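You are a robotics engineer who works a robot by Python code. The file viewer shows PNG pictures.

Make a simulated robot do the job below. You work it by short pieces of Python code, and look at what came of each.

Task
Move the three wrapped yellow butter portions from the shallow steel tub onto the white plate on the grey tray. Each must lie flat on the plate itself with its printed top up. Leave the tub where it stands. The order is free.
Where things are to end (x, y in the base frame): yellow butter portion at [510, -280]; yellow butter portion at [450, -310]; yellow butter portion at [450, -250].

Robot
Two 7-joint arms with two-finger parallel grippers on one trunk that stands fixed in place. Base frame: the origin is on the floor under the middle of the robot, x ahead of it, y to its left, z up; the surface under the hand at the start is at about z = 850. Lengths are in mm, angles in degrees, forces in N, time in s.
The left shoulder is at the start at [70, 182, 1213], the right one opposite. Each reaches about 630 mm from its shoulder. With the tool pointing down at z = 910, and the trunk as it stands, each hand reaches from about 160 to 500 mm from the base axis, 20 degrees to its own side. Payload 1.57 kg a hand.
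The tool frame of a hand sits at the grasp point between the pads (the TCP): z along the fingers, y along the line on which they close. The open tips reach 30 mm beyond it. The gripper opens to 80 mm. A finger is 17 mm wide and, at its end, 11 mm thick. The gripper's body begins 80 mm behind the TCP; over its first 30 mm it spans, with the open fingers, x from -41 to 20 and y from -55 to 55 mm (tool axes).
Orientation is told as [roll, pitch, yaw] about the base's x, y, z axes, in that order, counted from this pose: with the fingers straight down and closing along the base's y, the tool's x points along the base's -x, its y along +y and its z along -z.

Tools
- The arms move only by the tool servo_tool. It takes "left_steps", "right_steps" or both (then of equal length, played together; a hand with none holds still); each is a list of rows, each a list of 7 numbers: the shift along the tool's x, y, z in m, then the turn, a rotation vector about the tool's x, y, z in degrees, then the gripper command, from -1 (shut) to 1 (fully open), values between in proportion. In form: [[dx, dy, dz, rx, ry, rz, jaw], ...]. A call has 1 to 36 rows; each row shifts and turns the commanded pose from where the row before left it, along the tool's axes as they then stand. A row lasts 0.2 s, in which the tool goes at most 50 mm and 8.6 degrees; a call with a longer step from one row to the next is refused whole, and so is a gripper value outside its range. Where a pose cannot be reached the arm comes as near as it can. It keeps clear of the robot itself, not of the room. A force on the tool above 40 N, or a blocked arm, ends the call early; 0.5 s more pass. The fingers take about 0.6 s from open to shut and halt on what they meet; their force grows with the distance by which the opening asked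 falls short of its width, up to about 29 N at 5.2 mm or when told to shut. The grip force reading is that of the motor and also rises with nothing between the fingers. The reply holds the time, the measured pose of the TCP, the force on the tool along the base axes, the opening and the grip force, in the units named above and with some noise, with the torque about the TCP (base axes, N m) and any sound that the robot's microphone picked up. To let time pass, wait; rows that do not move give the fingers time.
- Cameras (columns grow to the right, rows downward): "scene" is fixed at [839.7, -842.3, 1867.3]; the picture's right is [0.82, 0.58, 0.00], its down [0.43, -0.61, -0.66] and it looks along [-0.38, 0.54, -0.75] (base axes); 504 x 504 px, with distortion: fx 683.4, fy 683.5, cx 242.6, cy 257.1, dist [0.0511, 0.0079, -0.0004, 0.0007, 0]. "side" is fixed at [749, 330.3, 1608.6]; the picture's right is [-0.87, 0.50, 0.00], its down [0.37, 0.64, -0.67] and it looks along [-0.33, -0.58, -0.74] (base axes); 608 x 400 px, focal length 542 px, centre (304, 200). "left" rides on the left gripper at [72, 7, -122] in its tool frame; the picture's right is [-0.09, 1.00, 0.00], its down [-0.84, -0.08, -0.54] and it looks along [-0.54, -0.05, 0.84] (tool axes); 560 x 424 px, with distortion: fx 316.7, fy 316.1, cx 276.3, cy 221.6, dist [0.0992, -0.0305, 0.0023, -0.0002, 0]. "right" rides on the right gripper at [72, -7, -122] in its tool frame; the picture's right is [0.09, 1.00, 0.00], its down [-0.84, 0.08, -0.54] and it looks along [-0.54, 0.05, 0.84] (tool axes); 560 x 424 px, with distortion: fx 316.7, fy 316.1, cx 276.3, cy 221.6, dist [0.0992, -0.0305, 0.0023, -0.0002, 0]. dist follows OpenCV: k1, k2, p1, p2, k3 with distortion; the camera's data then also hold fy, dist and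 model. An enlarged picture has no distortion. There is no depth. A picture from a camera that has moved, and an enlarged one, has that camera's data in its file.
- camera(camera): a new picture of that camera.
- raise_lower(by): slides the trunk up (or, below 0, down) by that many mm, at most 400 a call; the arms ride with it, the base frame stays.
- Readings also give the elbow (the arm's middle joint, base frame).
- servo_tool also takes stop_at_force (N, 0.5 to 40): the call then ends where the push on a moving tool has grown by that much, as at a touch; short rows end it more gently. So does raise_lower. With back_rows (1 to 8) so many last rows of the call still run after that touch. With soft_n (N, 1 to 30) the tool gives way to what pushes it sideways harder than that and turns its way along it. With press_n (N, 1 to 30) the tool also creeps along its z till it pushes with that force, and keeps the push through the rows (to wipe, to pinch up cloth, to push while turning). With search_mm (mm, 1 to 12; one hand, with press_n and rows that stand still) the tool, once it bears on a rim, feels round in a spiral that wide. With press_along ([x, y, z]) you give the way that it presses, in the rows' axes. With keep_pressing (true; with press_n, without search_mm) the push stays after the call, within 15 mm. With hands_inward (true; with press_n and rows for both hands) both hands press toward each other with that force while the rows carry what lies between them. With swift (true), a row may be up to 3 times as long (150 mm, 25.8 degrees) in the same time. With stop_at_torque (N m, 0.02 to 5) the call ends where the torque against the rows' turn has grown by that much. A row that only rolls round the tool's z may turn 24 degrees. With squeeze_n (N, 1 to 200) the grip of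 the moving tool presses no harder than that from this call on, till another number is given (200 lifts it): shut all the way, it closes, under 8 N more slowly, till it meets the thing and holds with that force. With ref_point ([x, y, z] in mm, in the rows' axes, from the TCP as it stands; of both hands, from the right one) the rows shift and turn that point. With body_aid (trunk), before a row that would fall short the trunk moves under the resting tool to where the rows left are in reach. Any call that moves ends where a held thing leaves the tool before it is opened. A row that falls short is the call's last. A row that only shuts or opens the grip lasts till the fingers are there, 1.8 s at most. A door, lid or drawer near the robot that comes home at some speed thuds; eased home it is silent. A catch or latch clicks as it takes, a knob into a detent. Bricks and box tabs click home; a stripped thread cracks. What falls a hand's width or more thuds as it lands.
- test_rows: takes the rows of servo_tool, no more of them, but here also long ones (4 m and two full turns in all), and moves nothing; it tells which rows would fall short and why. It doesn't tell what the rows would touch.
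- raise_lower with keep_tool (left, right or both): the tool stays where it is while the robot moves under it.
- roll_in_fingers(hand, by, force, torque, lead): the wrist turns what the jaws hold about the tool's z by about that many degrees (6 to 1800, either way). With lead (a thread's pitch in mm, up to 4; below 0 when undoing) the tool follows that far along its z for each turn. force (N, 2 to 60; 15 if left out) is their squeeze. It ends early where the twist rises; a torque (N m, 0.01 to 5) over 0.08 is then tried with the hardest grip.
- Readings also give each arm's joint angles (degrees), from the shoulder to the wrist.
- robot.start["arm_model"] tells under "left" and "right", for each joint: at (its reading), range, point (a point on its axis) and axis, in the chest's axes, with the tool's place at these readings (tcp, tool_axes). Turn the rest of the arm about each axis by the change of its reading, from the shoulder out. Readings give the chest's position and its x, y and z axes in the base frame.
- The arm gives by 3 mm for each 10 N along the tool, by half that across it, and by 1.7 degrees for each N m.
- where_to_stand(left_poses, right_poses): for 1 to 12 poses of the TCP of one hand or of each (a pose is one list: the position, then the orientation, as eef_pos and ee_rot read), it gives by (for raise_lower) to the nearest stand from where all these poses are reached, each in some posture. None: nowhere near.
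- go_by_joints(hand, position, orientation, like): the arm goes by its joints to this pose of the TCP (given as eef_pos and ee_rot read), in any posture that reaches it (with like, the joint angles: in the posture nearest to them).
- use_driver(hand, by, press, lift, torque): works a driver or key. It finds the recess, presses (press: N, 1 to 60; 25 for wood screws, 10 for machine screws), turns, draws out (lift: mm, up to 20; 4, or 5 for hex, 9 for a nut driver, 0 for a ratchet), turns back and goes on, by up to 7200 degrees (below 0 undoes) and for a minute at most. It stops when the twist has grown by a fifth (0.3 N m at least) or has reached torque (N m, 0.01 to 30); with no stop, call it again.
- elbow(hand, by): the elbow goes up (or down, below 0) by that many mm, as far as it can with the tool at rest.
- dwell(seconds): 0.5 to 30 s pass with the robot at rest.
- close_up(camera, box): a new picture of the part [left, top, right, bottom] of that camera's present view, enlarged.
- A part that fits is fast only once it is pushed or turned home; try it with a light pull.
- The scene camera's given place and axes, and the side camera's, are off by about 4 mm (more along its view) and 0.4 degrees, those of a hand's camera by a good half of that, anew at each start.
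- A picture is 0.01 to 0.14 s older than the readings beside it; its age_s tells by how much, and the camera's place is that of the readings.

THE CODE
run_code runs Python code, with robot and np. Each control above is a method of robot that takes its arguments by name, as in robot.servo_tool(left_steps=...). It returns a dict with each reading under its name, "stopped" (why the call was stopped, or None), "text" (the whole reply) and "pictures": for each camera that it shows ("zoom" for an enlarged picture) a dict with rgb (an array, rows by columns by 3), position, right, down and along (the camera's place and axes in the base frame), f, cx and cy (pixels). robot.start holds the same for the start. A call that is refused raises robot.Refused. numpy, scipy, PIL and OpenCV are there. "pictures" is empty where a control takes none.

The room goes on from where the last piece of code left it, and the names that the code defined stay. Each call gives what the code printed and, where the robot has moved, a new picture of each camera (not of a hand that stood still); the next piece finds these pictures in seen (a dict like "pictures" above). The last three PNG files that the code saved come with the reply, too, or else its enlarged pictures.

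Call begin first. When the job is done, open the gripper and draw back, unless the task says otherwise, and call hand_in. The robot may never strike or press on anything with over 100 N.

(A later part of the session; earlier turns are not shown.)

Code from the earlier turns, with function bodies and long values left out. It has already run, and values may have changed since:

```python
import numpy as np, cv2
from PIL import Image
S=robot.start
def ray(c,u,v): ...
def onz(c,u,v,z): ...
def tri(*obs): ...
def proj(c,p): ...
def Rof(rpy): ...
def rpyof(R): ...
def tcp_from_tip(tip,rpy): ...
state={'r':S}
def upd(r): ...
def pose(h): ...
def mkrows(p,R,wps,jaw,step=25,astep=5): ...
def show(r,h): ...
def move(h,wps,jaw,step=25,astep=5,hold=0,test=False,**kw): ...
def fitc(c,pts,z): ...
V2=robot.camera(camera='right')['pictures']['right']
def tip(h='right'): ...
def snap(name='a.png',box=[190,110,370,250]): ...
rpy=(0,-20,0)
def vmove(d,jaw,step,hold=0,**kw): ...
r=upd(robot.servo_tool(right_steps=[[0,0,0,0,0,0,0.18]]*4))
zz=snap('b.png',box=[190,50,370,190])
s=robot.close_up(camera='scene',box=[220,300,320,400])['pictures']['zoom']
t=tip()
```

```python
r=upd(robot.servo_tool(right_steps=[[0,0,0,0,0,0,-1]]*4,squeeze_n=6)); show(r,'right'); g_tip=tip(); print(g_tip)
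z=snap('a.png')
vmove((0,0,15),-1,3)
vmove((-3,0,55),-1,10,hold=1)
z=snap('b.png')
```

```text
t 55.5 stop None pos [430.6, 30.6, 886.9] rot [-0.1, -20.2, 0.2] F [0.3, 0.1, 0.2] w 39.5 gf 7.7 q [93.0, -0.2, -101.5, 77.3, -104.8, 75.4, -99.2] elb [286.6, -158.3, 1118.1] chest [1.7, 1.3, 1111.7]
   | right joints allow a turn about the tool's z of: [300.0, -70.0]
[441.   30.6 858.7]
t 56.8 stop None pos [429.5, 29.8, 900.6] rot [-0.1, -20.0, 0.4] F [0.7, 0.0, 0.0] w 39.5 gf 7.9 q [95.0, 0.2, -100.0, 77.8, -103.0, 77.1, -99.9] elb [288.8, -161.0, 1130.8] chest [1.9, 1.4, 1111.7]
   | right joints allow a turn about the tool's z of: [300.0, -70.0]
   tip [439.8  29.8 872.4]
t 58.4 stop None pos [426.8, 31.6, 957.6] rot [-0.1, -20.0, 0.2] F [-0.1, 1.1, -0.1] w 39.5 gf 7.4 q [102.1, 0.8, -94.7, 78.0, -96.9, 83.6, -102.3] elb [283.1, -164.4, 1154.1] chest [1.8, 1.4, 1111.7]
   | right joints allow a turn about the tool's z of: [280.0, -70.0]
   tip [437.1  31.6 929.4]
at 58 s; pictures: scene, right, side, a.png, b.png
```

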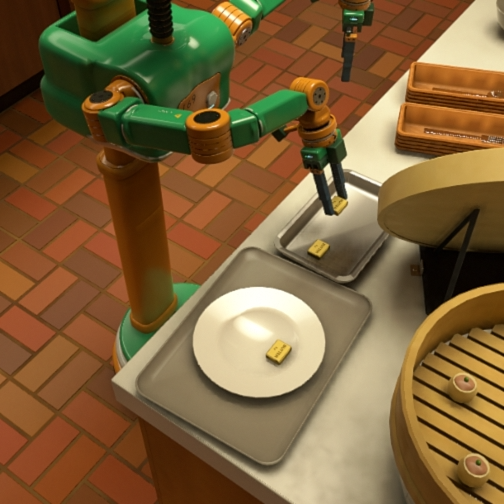

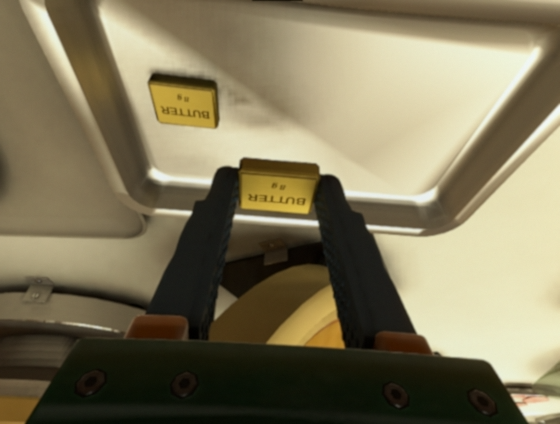

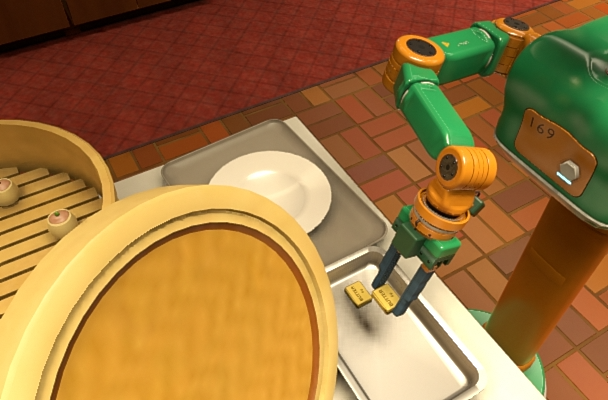

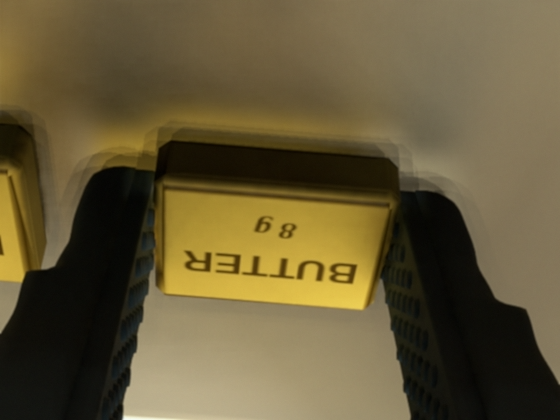

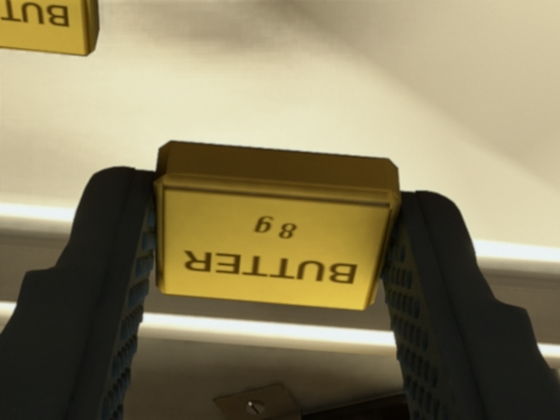

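```python
move('right',[(tcp_from_tip((440,-150,930),rpy),rpy),(tcp_from_tip((452,-300,920),rpy),rpy),(tcp_from_tip((452.5,-309,895),rpy),rpy)],-1,step=16,hold=2)
if not state['r']['stopped']:
    t=tip()
    vmove((452.5-t[0],-309-t[1],879-t[2]),-1,3,stop_at_force=2.5)
if not state['r']['stopped']:
    t=tip()
    vmove((452.5-t[0],-309-t[1],866-t[2]),-1,0.7,stop_at_force=2)
z=snap('a.png')
s=robot.close_up(camera='scene',box=[195,290,305,400])['pictures']['zoom']; Image.fromarray(s['rgb']).save('c.png')
s=robot.close_up(camera='side',box=[220,130,340,210])['pictures']['zoom']; Image.fromarray(s['rgb']).save('b.png')
```

```text
t 64.2 stop None pos [442.9, -310.5, 921.1] rot [0.0, -20.2, -0.1] F [0.6, 0.4, 0.8] w 39.5 gf 7.6 q [95.2, 66.9, -96.4, 91.6, -96.7, 69.9, -153.6] elb [174.3, -374.8, 1125.4] chest [2.5, 0.3, 1116.7]
   | right joints allow a turn about the tool's z of: [320.0, -20.0]
t 65.5 stop None pos [442.6, -306.6, 907.1] rot [0.1, -20.2, -0.1] F [-0.2, -0.9, -0.1] w 39.5 gf 7.8 q [93.1, 66.7, -97.1, 92.0, -97.9, 67.5, -152.6] elb [177.7, -376.3, 1119.9] chest [2.5, 0.3, 1116.7]
   | right joints allow a turn about the tool's z of: [320.0, -20.0]
   tip [ 453.  -306.6  878.9]
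t 69.6 stop stopped in row 18 (right hand): the force on the tool changed by as much as was asked; the commanded pose now lies on the row's line, as far along as the tool got pos [441.4, -310.7, 896.5] rot [0.0, -20.2, -0.1] F [-0.4, 0.4, 0.6] w 39.5 gf 8.1 q [91.4, 67.1, -97.6, 91.9, -98.7, 65.4, -152.7] elb [176.8, -371.3, 1113.3] chest [2.2, 0.5, 1116.7]
   | right joints allow a turn about the tool's z of: [320.0, -20.0]
   | stopped in row 18 (right hand): the force on the tool changed by as much as was asked; the commanded pose now lies on the row's line, as far along as the tool got
   tip [ 451.8 -310.7  868.3]
at 70 s; pictures: scene, right, side, a.png, c.png, b.png
```

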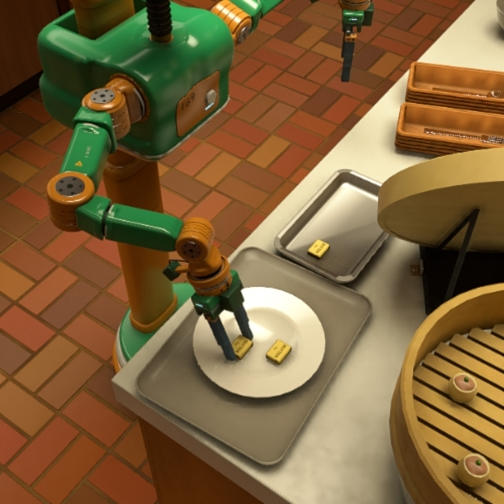

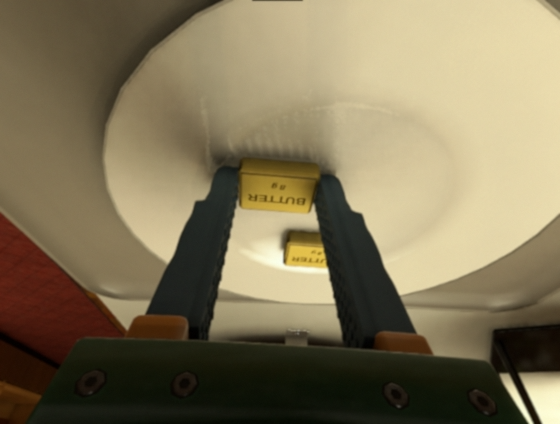

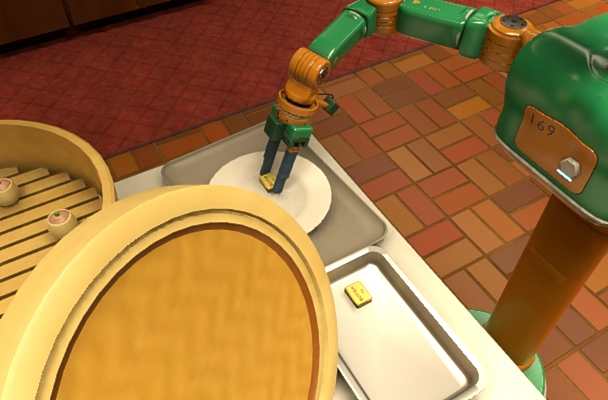

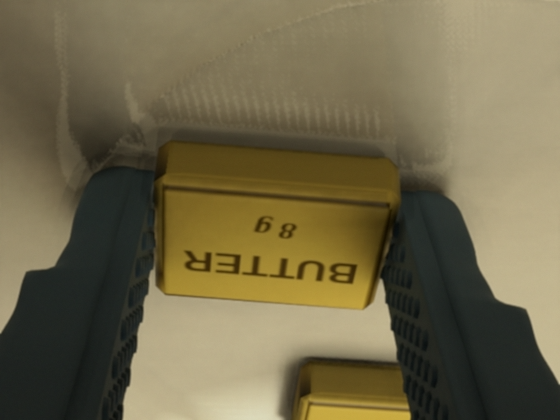

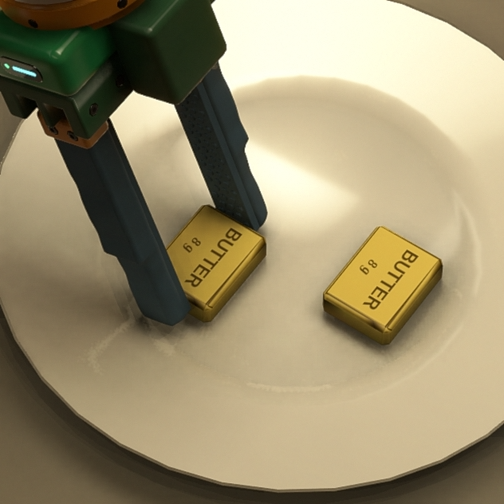

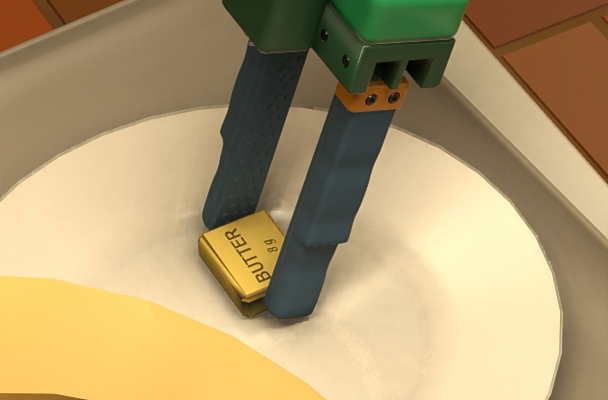

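```python
r=upd(robot.servo_tool(right_steps=[[0,0,0,0,0,0,0.125]]*4)); show(r,'right')
z=snap('a.png')
vmove((0,0,18),0.125,3)
vmove((-10,0,42),0.125,10,hold=1)
zz=snap('b.png',box=[190,60,390,210])
s=robot.close_up(camera='scene',box=[195,290,305,400])['pictures']['zoom']; Image.fromarray(s['rgb']).save('c.png')
```

```text
t 70.7 stop None pos [441.0, -310.4, 896.2] rot [0.0, -20.2, -0.1] F [-0.3, 0.5, -0.5] w 44.8 gf 0.1 q [91.4, 67.1, -97.6, 92.1, -98.8, 65.5, -152.5] elb [174.1, -373.2, 1116.9] chest [2.5, 0.3, 1116.7]
   | right joints allow a turn about the tool's z of: [320.0, -20.0]
t 72.2 stop None pos [441.6, -309.5, 915.4] rot [0.0, -20.2, -0.1] F [0.1, 0.1, 0.3] w 44.8 gf 0.1 q [93.9, 67.4, -96.1, 92.5, -97.5, 69.2, -153.1] elb [175.4, -374.7, 1118.1] chest [2.4, 0.4, 1116.7]
   | right joints allow a turn about the tool's z of: [320.0, -20.0]
   tip [ 452.  -309.5  887.2]
t 73.7 stop None pos [431.1, -308.5, 957.0] rot [0.0, -20.2, -0.1] F [0.2, 0.3, 0.6] w 44.8 gf 0.2 q [99.6, 69.2, -92.6, 95.5, -94.9, 78.0, -153.0] elb [165.5, -378.5, 1128.2] chest [2.5, 0.4, 1116.7]
   | right joints allow a turn about the tool's z of: [320.0, -20.0]
   tip [ 441.5 -308.5  928.8]
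at 74 s; pictures: scene, right, side, a.png, b.png, c.png
```

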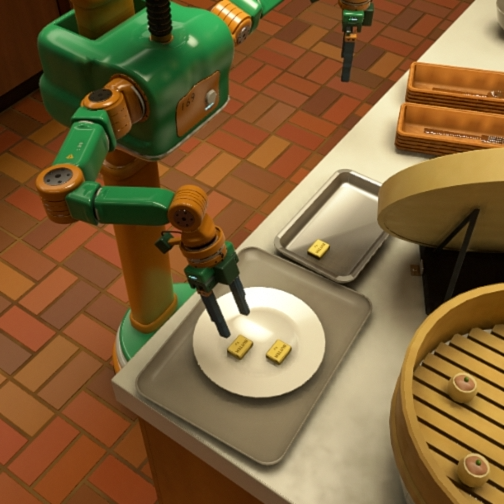

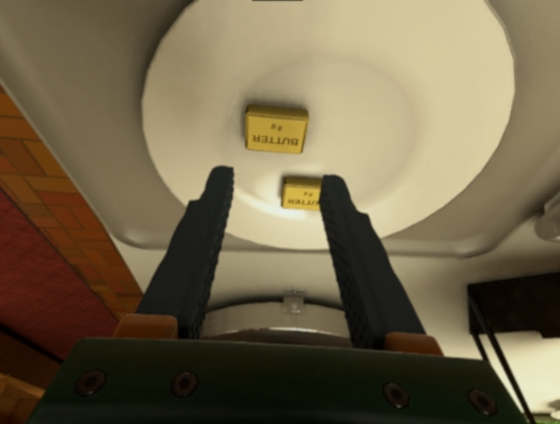

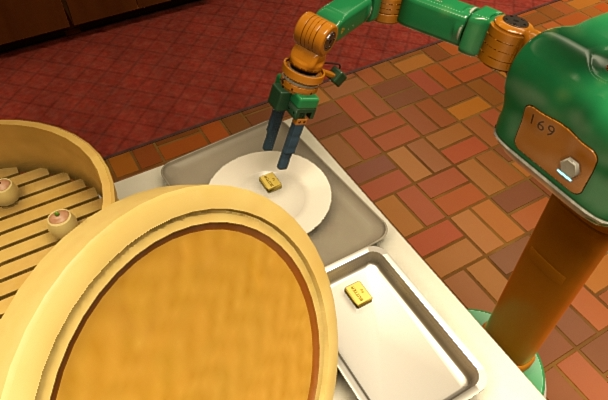

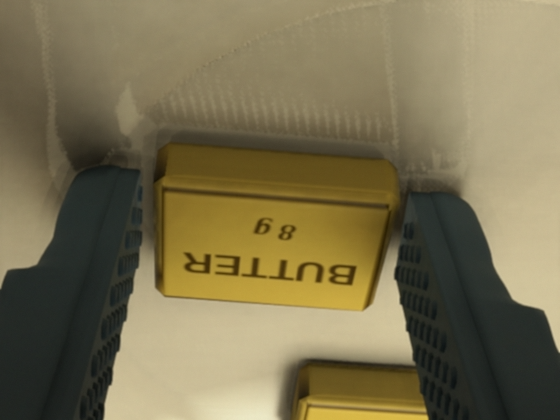

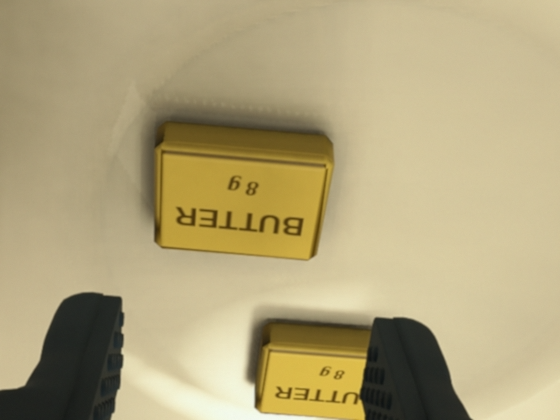

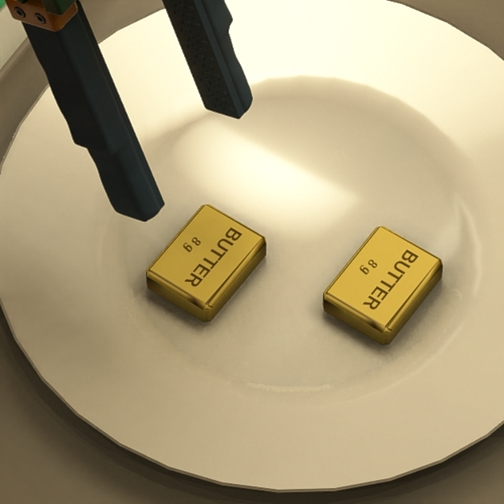

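```python
print([onz(zz,*q,878).round(1) for q in [(163,152),(326,166),(311,260),(161,247)]])
print('tub floor edge',[onz(V2,u/2,v/2,856).round(1) for u,v in [(450,130),(458,250),(465,350)]])
print('tub rim inner',[onz(V2,u/2,v/2,885).round(1) for u,v in [(392,130),(405,250),(425,370)]])
move('right',[(tcp_from_tip((440,-150,935),rpy),rpy),(tcp_from_tip((440,-30,930),rpy),rpy)],0.2,step=22)
move('right',[(tcp_from_tip((441.5,-29.7,885),rpy),rpy)],0.2,step=8,hold=2,stop_at_force=4)
print(tip())
z=snap(box=[140,100,370,270])
s=robot.close_up(camera='side',box=[310,230,430,330])['pictures']['zoom']; Image.fromarray(s['rgb']).save('b.png')
```

```text
[array([ 438.3, -328.3,  878. ]), array([ 438.1, -292.4,  878. ]), array([ 464.9, -291.9,  878. ]), array([ 464.8, -328.4,  878. ])]
tub floor edge [array([405.6, -66.2, 856. ]), array([451.6, -65.6, 856. ]), array([505.5, -64.5, 856. ])]
tub rim inner [array([392.4, -78.2, 885. ]), array([432.3, -79. , 885. ]), array([490.1, -77. , 885. ])]
t 77.4 stop None pos [428.8, -29.7, 960.2] rot [0.1, -20.0, -0.1] F [0.4, -0.2, -0.7] w 48.7 gf 0.1 q [100.0, 16.3, -92.4, 92.1, -99.9, 85.0, -103.5] elb [285.1, -223.4, 1151.7] chest [1.3, 0.9, 1117.1]
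   | right joints allow a turn about the tool's z of: [290.0, -60.0]
t 79.8 stop None pos [430.6, -30.1, 912.1] rot [0.0, -20.0, 0.0] F [-0.2, 0.2, 1.0] w 48.7 gf 0.1 q [93.9, 15.9, -96.7, 92.2, -106.3, 79.7, -101.2] elb [284.9, -221.4, 1128.3] chest [1.3, 0.8, 1117.1]
   | right joints allow a turn about the tool's z of: [300.0, -70.0]
[440.9 -30.1 883.9]
at 80 s; pictures: scene, right, side, a.png, b.png
```

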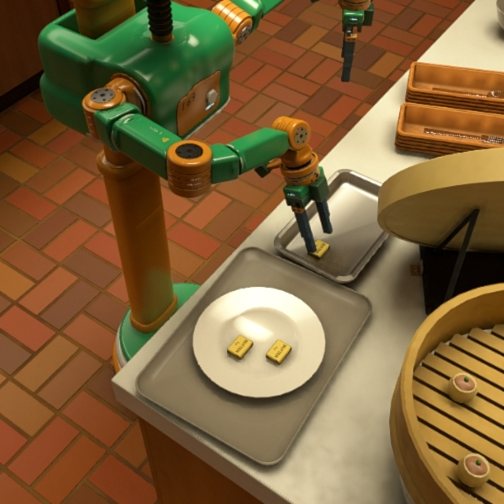

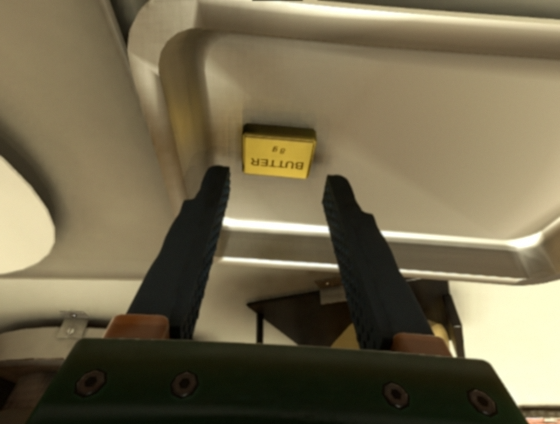

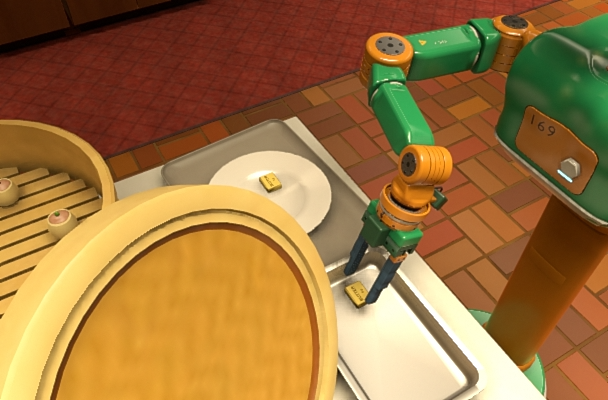

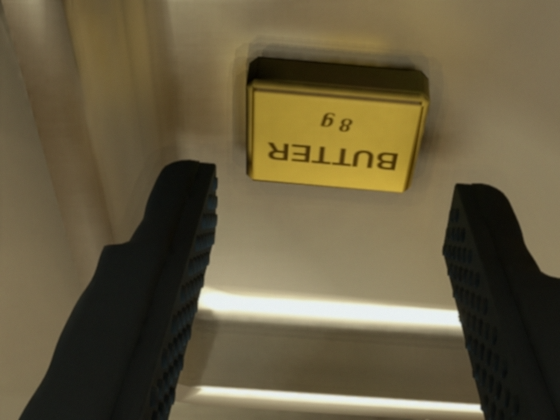

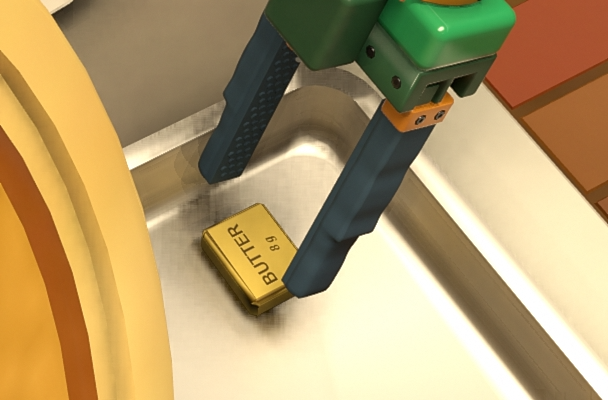

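```python
vmove((0.5,0.8,-14),0.2,2.5,stop_at_force=2.5)
if not state['r']['stopped']:
    t=tip()
    vmove((441.5-t[0],-29.2-t[1],859-t[2]),0.2,0.8,hold=1,stop_at_force=2)
z=snap(box=[170,110,370,260])
```

```text
t 81.5 stop None pos [432.1, -30.2, 897.2] rot [0.1, -20.0, -0.1] F [-0.6, -0.4, 0.0] w 48.7 gf 0.1 q [92.0, 15.9, -98.1, 91.9, -108.2, 77.9, -100.8] elb [285.8, -221.5, 1125.1] chest [1.3, 0.8, 1117.1]
   | right joints allow a turn about the tool's z of: [310.0, -70.0]
   tip [442.4 -30.2 869. ]
t 84.5 stop None pos [432.0, -29.5, 889.5] rot [0.1, -20.0, -0.1] F [-0.5, 0.2, 0.4] w 48.7 gf 0.0 q [90.8, 15.5, -98.8, 91.3, -109.4, 76.9, -100.4] elb [287.8, -219.1, 1118.0] chest [1.3, 0.8, 1117.1]
   | right joints allow a turn about the tool's z of: [310.0, -70.0]
   tip [442.3 -29.5 861.3]
at 85 s; pictures: scene, right, side, a.png
```

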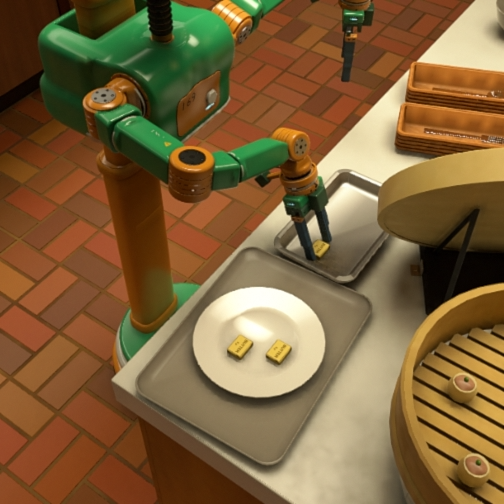

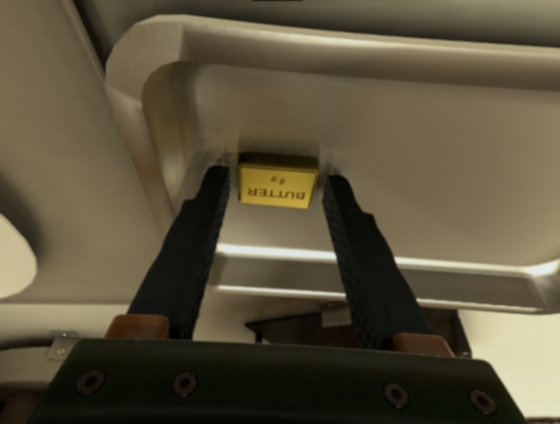

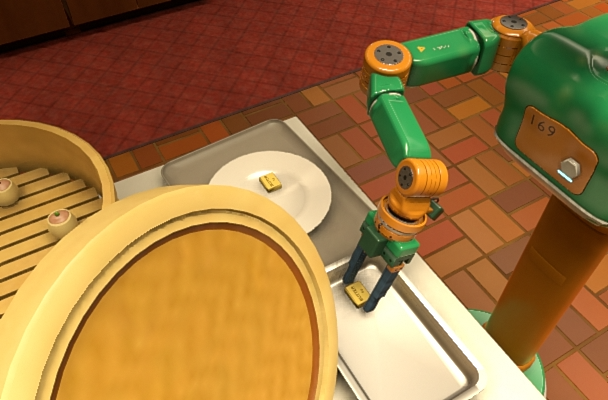

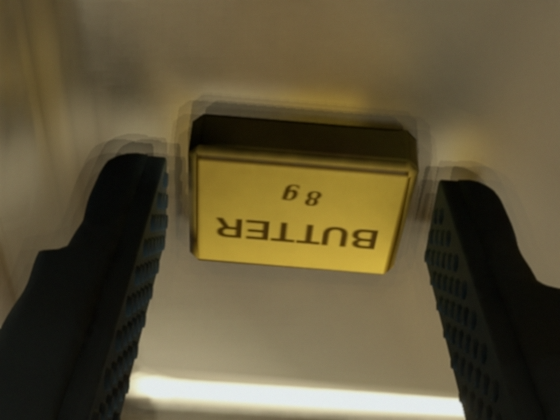

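```python
vmove((-0.5,0,-1.6),0.2,0.8,hold=1,stop_at_force=2)
r=upd(robot.servo_tool(right_steps=[[0,0,0,0,0,0,-1]]*4,squeeze_n=6)); show(r,'right'); g_tip=tip(); print(g_tip)
z=snap('a.png')
vmove((0,0.5,15),-1,3)
vmove((-3,0,55),-1,10,hold=1)
z=snap('b.png')
```

```text
t 85.5 stop None pos [431.3, -29.2, 887.9] rot [0.1, -20.0, -0.1] F [-0.3, -0.1, 0.1] w 48.7 gf 0.0 q [90.7, 15.5, -99.0, 91.6, -109.6, 76.8, -100.1] elb [284.2, -217.5, 1115.7] chest [1.3, 0.8, 1117.1]
   | right joints allow a turn about the tool's z of: [310.0, -70.0]
   tip [441.6 -29.2 859.7]
t 87.1 stop None pos [431.3, -29.1, 887.6] rot [-0.1, -20.0, 0.0] F [-0.3, 0.7, 0.0] w 39.5 gf 7.2 q [90.6, 15.2, -99.0, 91.1, -109.4, 76.9, -100.3] elb [286.9, -219.0, 1116.3] chest [1.1, 0.7, 1117.1]
   | right joints allow a turn about the tool's z of: [310.0, -70.0]
[441.6 -29.2 859.4]
t 88.7 stop None pos [433.0, -28.3, 901.4] rot [-0.1, -19.9, 0.0] F [-0.1, -0.2, -0.2] w 39.5 gf 7.6 q [92.5, 15.2, -97.6, 91.3, -107.5, 78.5, -101.1] elb [283.8, -219.0, 1122.6] chest [1.4, 0.8, 1117.1]
   | right joints allow a turn about the tool's z of: [300.0, -70.0]
   tip [443.2 -28.4 873.2]
t 90.4 stop None pos [428.8, -27.6, 955.1] rot [-0.1, -19.9, 0.0] F [-0.5, -0.2, -0.1] w 39.5 gf 7.9 q [99.4, 15.7, -92.6, 91.6, -100.3, 84.9, -103.4] elb [285.3, -217.6, 1149.2] chest [1.4, 0.7, 1117.1]
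   | right joints allow a turn about the tool's z of: [290.0, -70.0]
   tip [439.  -27.7 926.9]
at 90 s; pictures: scene, right, side, a.png, b.png
```

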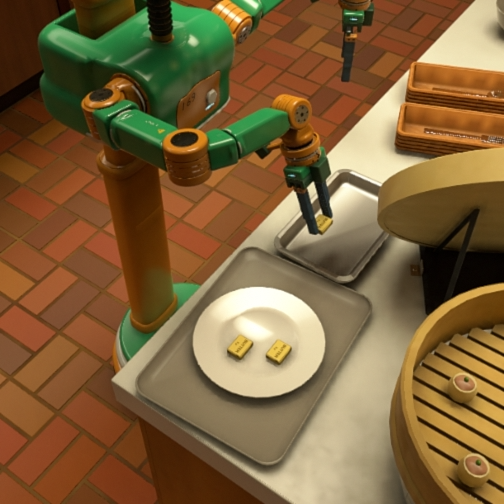

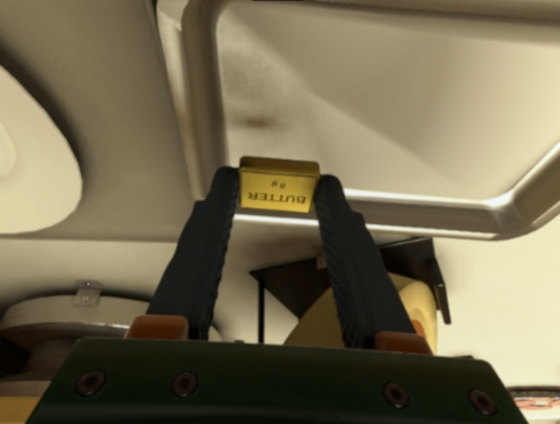

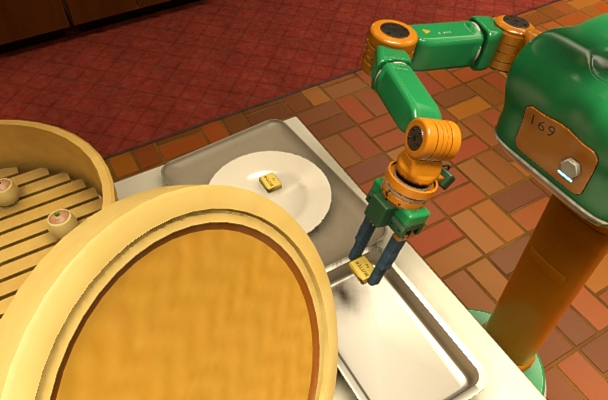

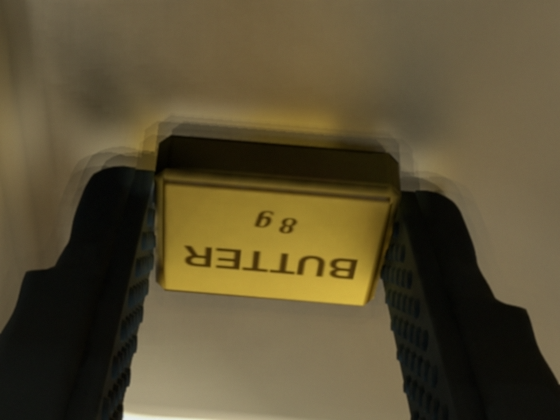

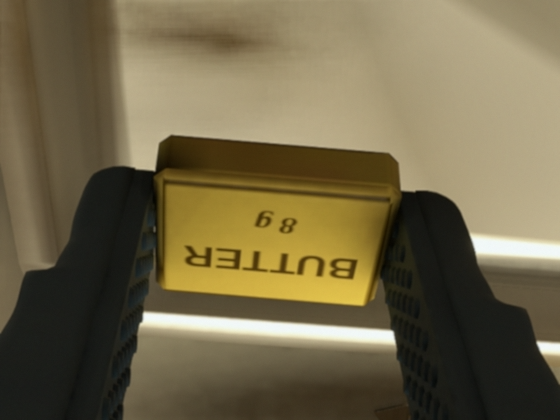

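```python
move('right',[(tcp_from_tip((445,-160,928),rpy),rpy),(tcp_from_tip((452,-245,918),rpy),rpy),(tcp_from_tip((452.5,-250.5,897),rpy),rpy)],-1,step=14,hold=2)
if not state['r']['stopped']:
    t=tip()
    vmove((452.5-t[0],-250.5-t[1],883-t[2]),-1,3,stop_at_force=2.5)
if not state['r']['stopped']:
    t=tip()
    vmove((0.6*(452.5-t[0]),0.6*(-250.5-t[1]),866-t[2]),-1,0.7,stop_at_force=2)
z=snap('a.png',box=[130,110,370,280])
s=robot.close_up(camera='scene',box=[205,285,315,395])['pictures']['zoom']; Image.fromarray(s['rgb']).save('c.png')
s=robot.close_up(camera='side',box=[230,145,350,225])['pictures']['zoom']; Image.fromarray(s['rgb']).save('b.png')
```

```text
t 94.7 stop None pos [441.7, -252.4, 926.2] rot [0.0, -19.8, 0.1] F [-0.3, 0.6, -0.2] w 39.5 gf 7.2 q [93.7, 60.5, -92.9, 99.0, -100.8, 74.4, -140.0] elb [197.5, -361.9, 1123.0] chest [2.1, 0.7, 1118.4]
   | right joints allow a turn about the tool's z of: [310.0, -30.0]
t 96.3 stop None pos [443.3, -248.7, 912.2] rot [0.0, -19.7, 0.1] F [0.0, 0.3, -0.2] w 39.5 gf 7.0 q [91.3, 59.5, -95.0, 98.5, -102.9, 70.8, -138.5] elb [197.8, -359.4, 1121.9] chest [2.6, -0.7, 1122.0]
   | right joints allow a turn about the tool's z of: [310.0, -30.0]
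   tip [ 453.4 -248.7  884. ]
t 101.5 stop stopped in row 23 (right hand): the force on the tool changed by as much as was asked; the commanded pose now lies on the row's line, as far along as the tool got pos [442.8, -250.0, 896.3] rot [0.0, -19.8, 0.1] F [-0.1, 0.4, 1.5] w 39.5 gf 7.4 q [89.2, 59.8, -95.7, 98.9, -104.7, 68.5, -137.7] elb [198.2, -360.4, 1115.5] chest [2.3, -0.6, 1122.0]
   | right joints allow a turn about the tool's z of: [310.0, -30.0]
   | stopped in row 23 (right hand): the force on the tool changed by as much as was asked; the commanded pose now lies on the row's line, as far along as the tool got
   tip [ 453.  -250.   868.1]
at 101 s; pictures: scene, right, side, a.png, c.png, b.png
```

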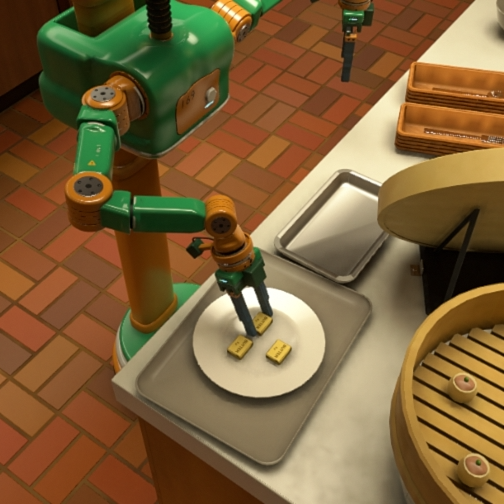

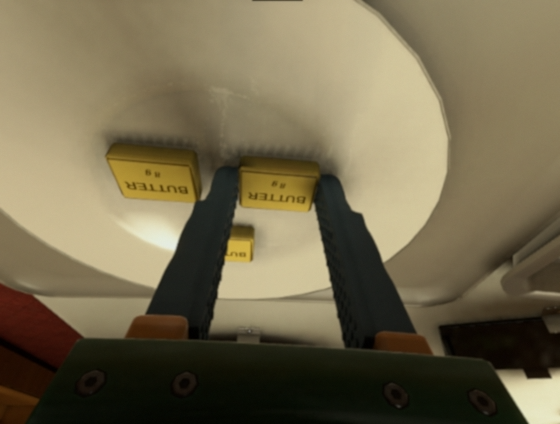

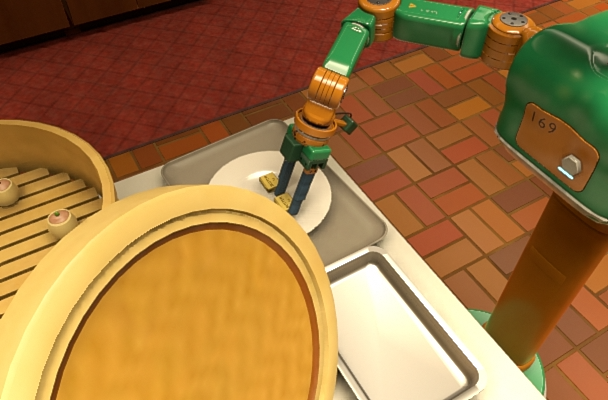

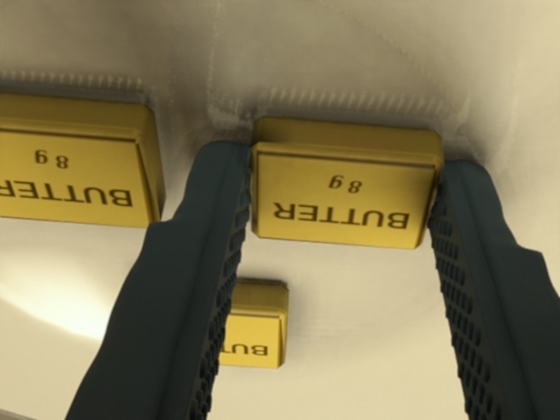

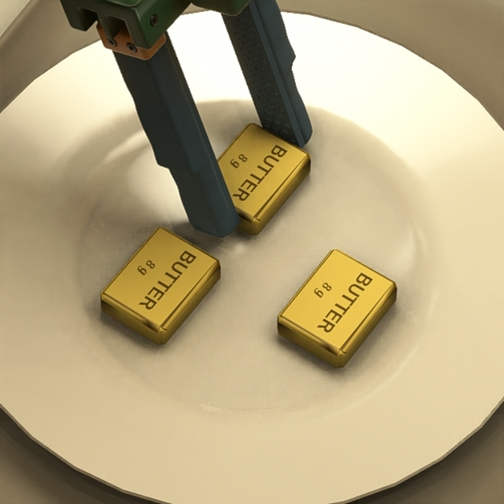

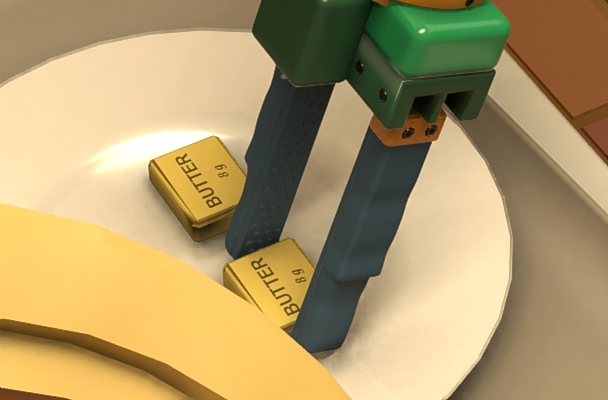

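```python
r=upd(robot.servo_tool(right_steps=[[0,0,0,0,0,0,0.125]]*4)); show(r,'right')
vmove((0,0,18),0.125,3)
vmove((-10,0,42),0.125,10)
move('right',[((440,-250,985),(0,-15,0))],1,step=12,hold=3)
Za=robot.close_up(camera='right',box=[165,70,335,200])['pictures']['zoom']
Image.fromarray(Za['rgb']).resize((1120,840),Image.LANCZOS).save('a.png')
move('right',[((425,-330,985),(0,-15,-5))],1,step=14,hold=2)
uv=proj(robot.camera(camera='right')['pictures']['right'],(475,-280,877)); print(uv)
Zb=robot.close_up(camera='right',box=[int(uv[0]-85),int(uv[1]-65),int(uv[0]+85),int(uv[1]+65)])['pictures']['zoom']
Image.fromarray(Zb['rgb']).resize((1120,840),Image.LANCZOS).save('b.png')
s=robot.close_up(camera='scene',box=[205,285,315,395])['pictures']['zoom']; Image.fromarray(s['rgb']).save('c.png')
```

```text
t 102.4 stop None pos [442.5, -249.5, 896.1] rot [-0.1, -19.7, 0.1] F [-0.7, 0.5, -0.7] w 44.3 gf 0.1 q [89.2, 59.7, -95.7, 99.1, -104.8, 68.6, -137.4] elb [198.2, -360.4, 1115.5] chest [2.5, -0.7, 1122.0]
   | right joints allow a turn about the tool's z of: [310.0, -30.0]
t 103.9 stop None pos [440.8, -250.0, 913.6] rot [-0.1, -19.8, 0.1] F [-0.1, 0.2, -0.3] w 44.3 gf 0.0 q [91.5, 60.2, -94.3, 99.6, -102.9, 71.6, -138.2] elb [197.7, -356.5, 1125.1] chest [2.5, -0.6, 1122.0]
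   | right joints allow a turn about the tool's z of: [310.0, -30.0]
   tip [ 451.  -250.   885.4]
t 105.3 stop None pos [432.3, -250.6, 958.4] rot [-0.1, -19.8, 0.1] F [0.8, -0.3, 0.4] w 44.3 gf 0.1 q [97.4, 61.9, -90.8, 102.5, -98.4, 79.6, -138.8] elb [192.8, -364.8, 1138.2] chest [2.3, -0.7, 1122.0]
   | right joints allow a turn about the tool's z of: [310.0, -30.0]
   tip [ 442.5 -250.6  930.2]
t 106.6 stop None pos [440.9, -249.9, 986.7] rot [0.5, -15.2, 0.1] F [-0.4, 0.4, 0.8] w 79.9 gf 0.0 q [101.2, 55.5, -88.8, 90.7, -92.0, 87.6, -144.8] elb [208.8, -350.1, 1152.7] chest [2.6, -0.7, 1122.0]
   | right joints allow a turn about the tool's z of: [310.0, -20.0]
t 108.9 stop None pos [423.0, -329.1, 982.0] rot [-0.3, -14.8, -4.9] F [0.3, -0.4, -0.7] w 79.9 gf 0.0 q [100.8, 66.3, -88.0, 86.8, -92.9, 88.7, -154.7] elb [173.2, -371.3, 1143.7] chest [2.4, -1.0, 1122.0]
   | right joints allow a turn about the tool's z of: [320.0, -10.0]
[342.11859393 162.82072894]
at 109 s; pictures: scene, right, side, a.png, b.png, c.png
```

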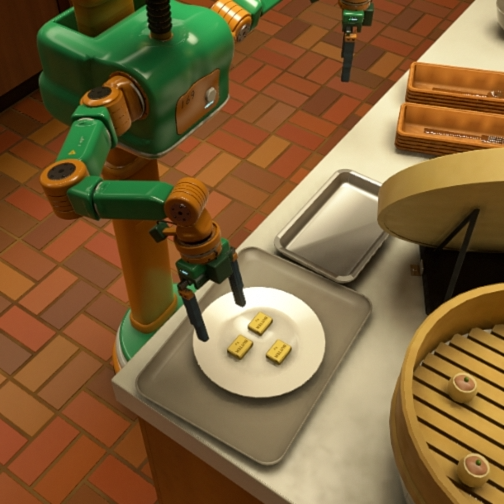

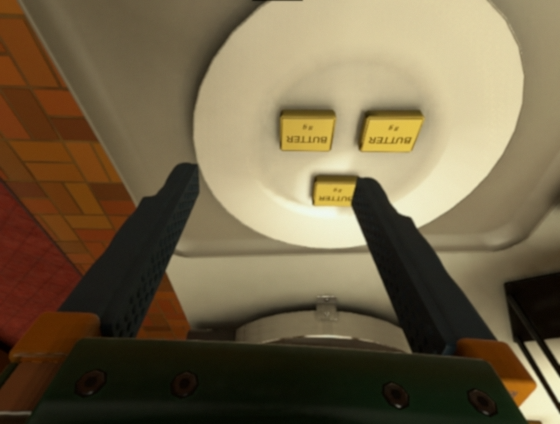

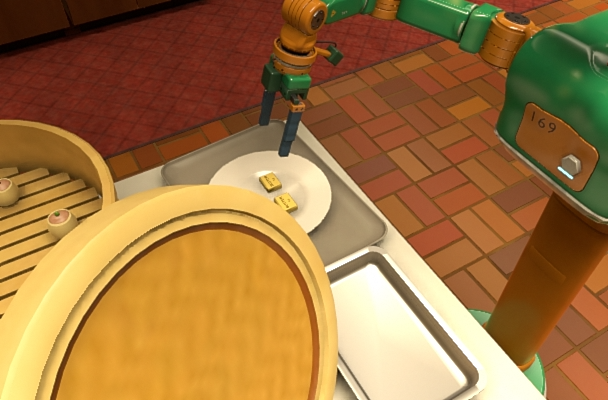

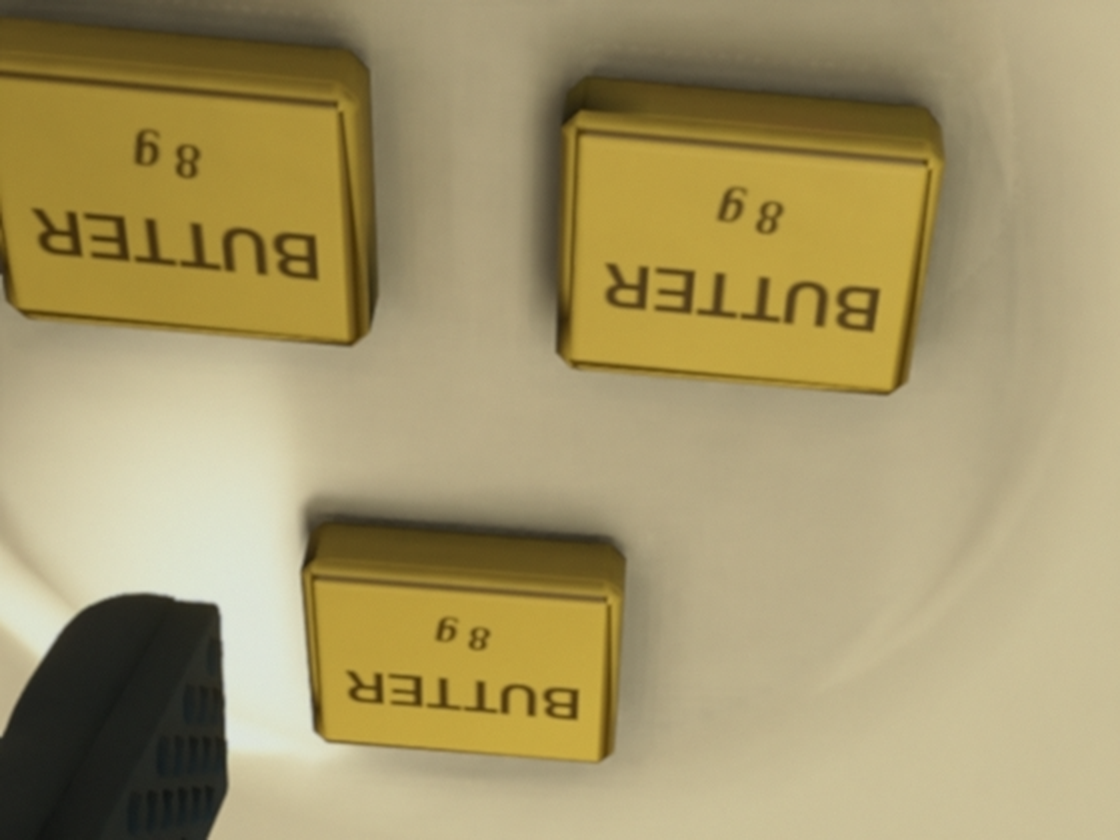

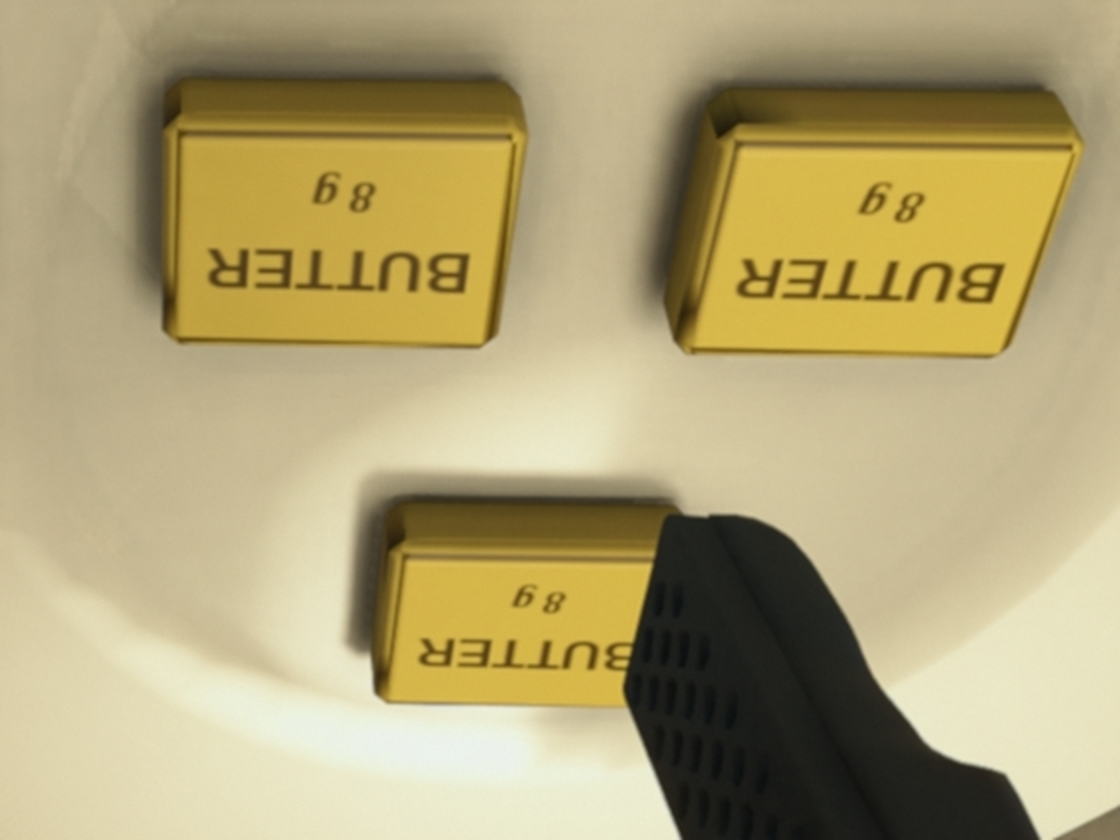

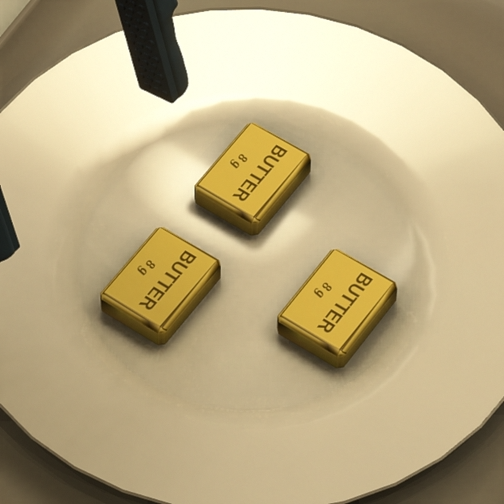

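```python
for nm,pairs in {'B':[((339,105),(514,139)),((352,343),(484,346)),((25,315),(180,341))],
                 'C':[((577,128),(737,144)),((928,162),(1073,149)),((890,392),(997,355)),((574,366),(692,351))],
                 'A':[((314,575),(405,557)),((328,741),(389,702))]}.items():
    print(nm,[tri((Za,a[0]/2,a[1]/2),(Zb,b[0]/2,b[1]/2))[0] for a,b in pairs])
print('A',np.mean([onz(Za,u/2,v/2,877) for u,v in [(314,575),(609,599),(600,761),(328,741)]],0).round(1))
print('B',np.mean([onz(Zb,u/2,v/2,877) for u,v in [(180,132),(514,139),(484,346),(180,341)]],0).round(1))
print('C',np.mean([onz(Za,u/2,v/2,877) for u,v in [(577,128),(928,162),(890,392),(574,366)]],0).round(1))
wp=[((370,-265,1055),(0,-8,-5))]
move('right',wp,1,test=True)
move('right',wp,1,step=15,hold=2)
robot.dwell(seconds=2)
e=robot.camera(camera='scene')['pictures']['scene']['rgb']; s0=S['pictures']['scene']['rgb']
Image.fromarray(np.hstack([s0,e,np.clip(np.abs(e.astype(int)-s0)*3,0,255).astype(np.uint8)])).save('a.png')
s=robot.close_up(camera='scene',box=[205,285,315,395])['pictures']['zoom']; Image.fromarray(s['rgb']).save('c.png')
```

```text
B [array([ 441. , -290.6,  871.2]), array([ 468.6, -290.4,  871. ]), array([ 468.9, -327.2,  870.9])]
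C [array([ 441.1, -265.9,  871.1]), array([ 441.3, -228.8,  870.6]), array([ 468.9, -228.6,  870.5]), array([ 469.3, -265.2,  870.4])]
A [array([ 502. , -296.7,  871. ]), array([ 529.4, -296.3,  870.9])]
A [ 510.7 -277.4  877. ]
B [ 450.9 -309.4  877. ]
C [ 451.8 -247.4  877. ]
5 every row is in reach
t 111.0 stop None pos [368.2, -263.9, 1054.5] rot [-0.1, -8.3, -5.1] F [-0.1, 0.5, 0.2] w 79.9 gf 0.0 q [114.9, 60.6, -85.8, 96.7, -80.1, 108.0, -137.1] elb [183.9, -363.4, 1175.1] chest [2.4, -0.6, 1121.2]
   | right joints allow a turn about the tool's z of: [310.0, -30.0]
at 113 s; pictures: scene, right, side, a.png, c.png
```

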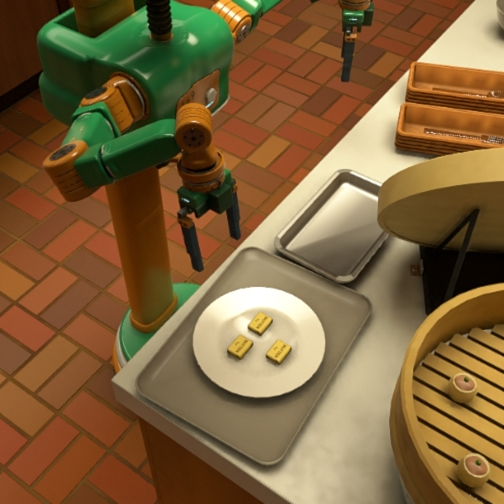

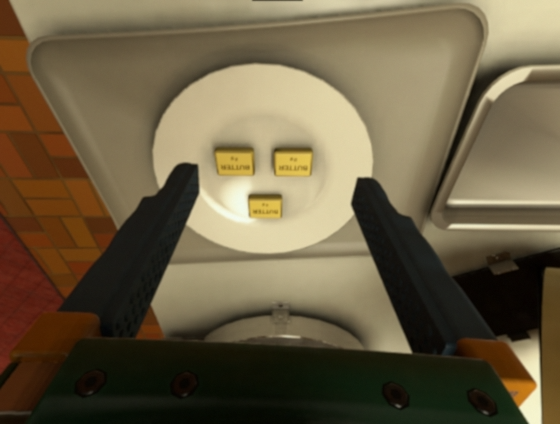

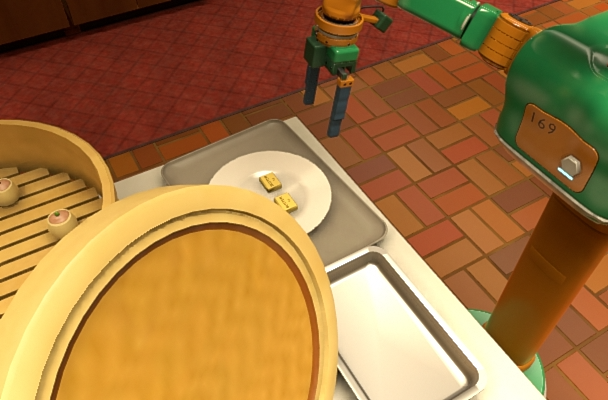

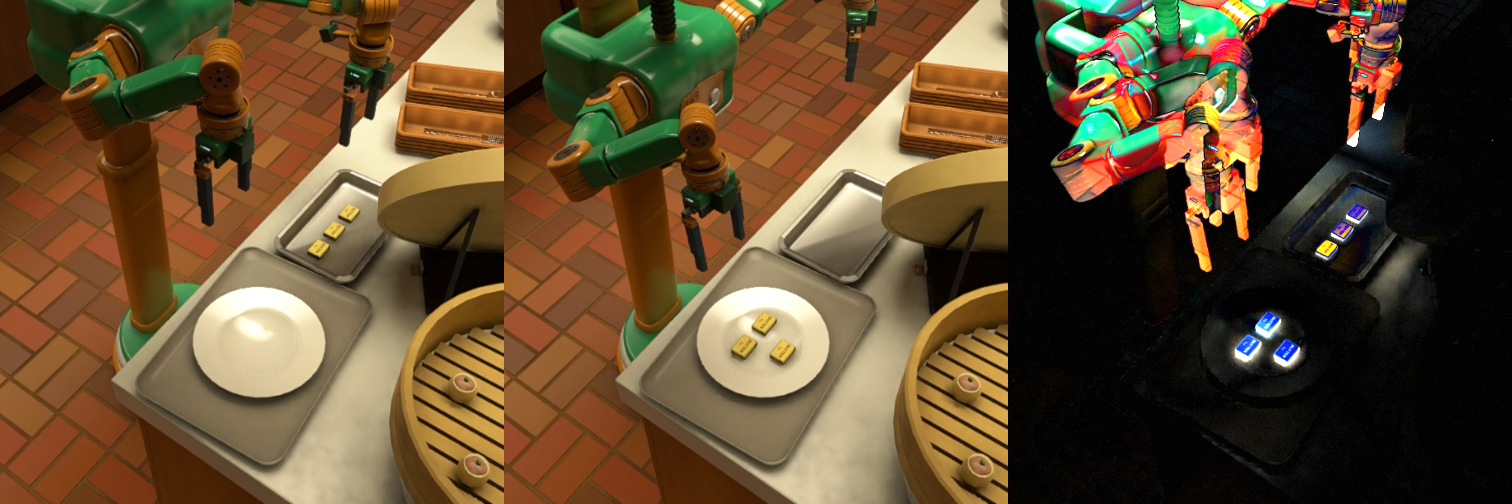

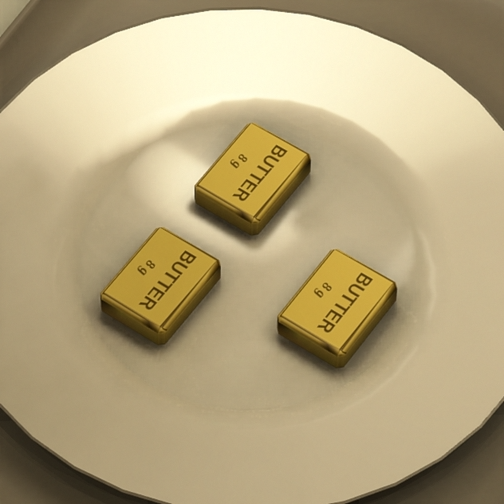

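Request:
hand_in()

```text
Handed in.
```

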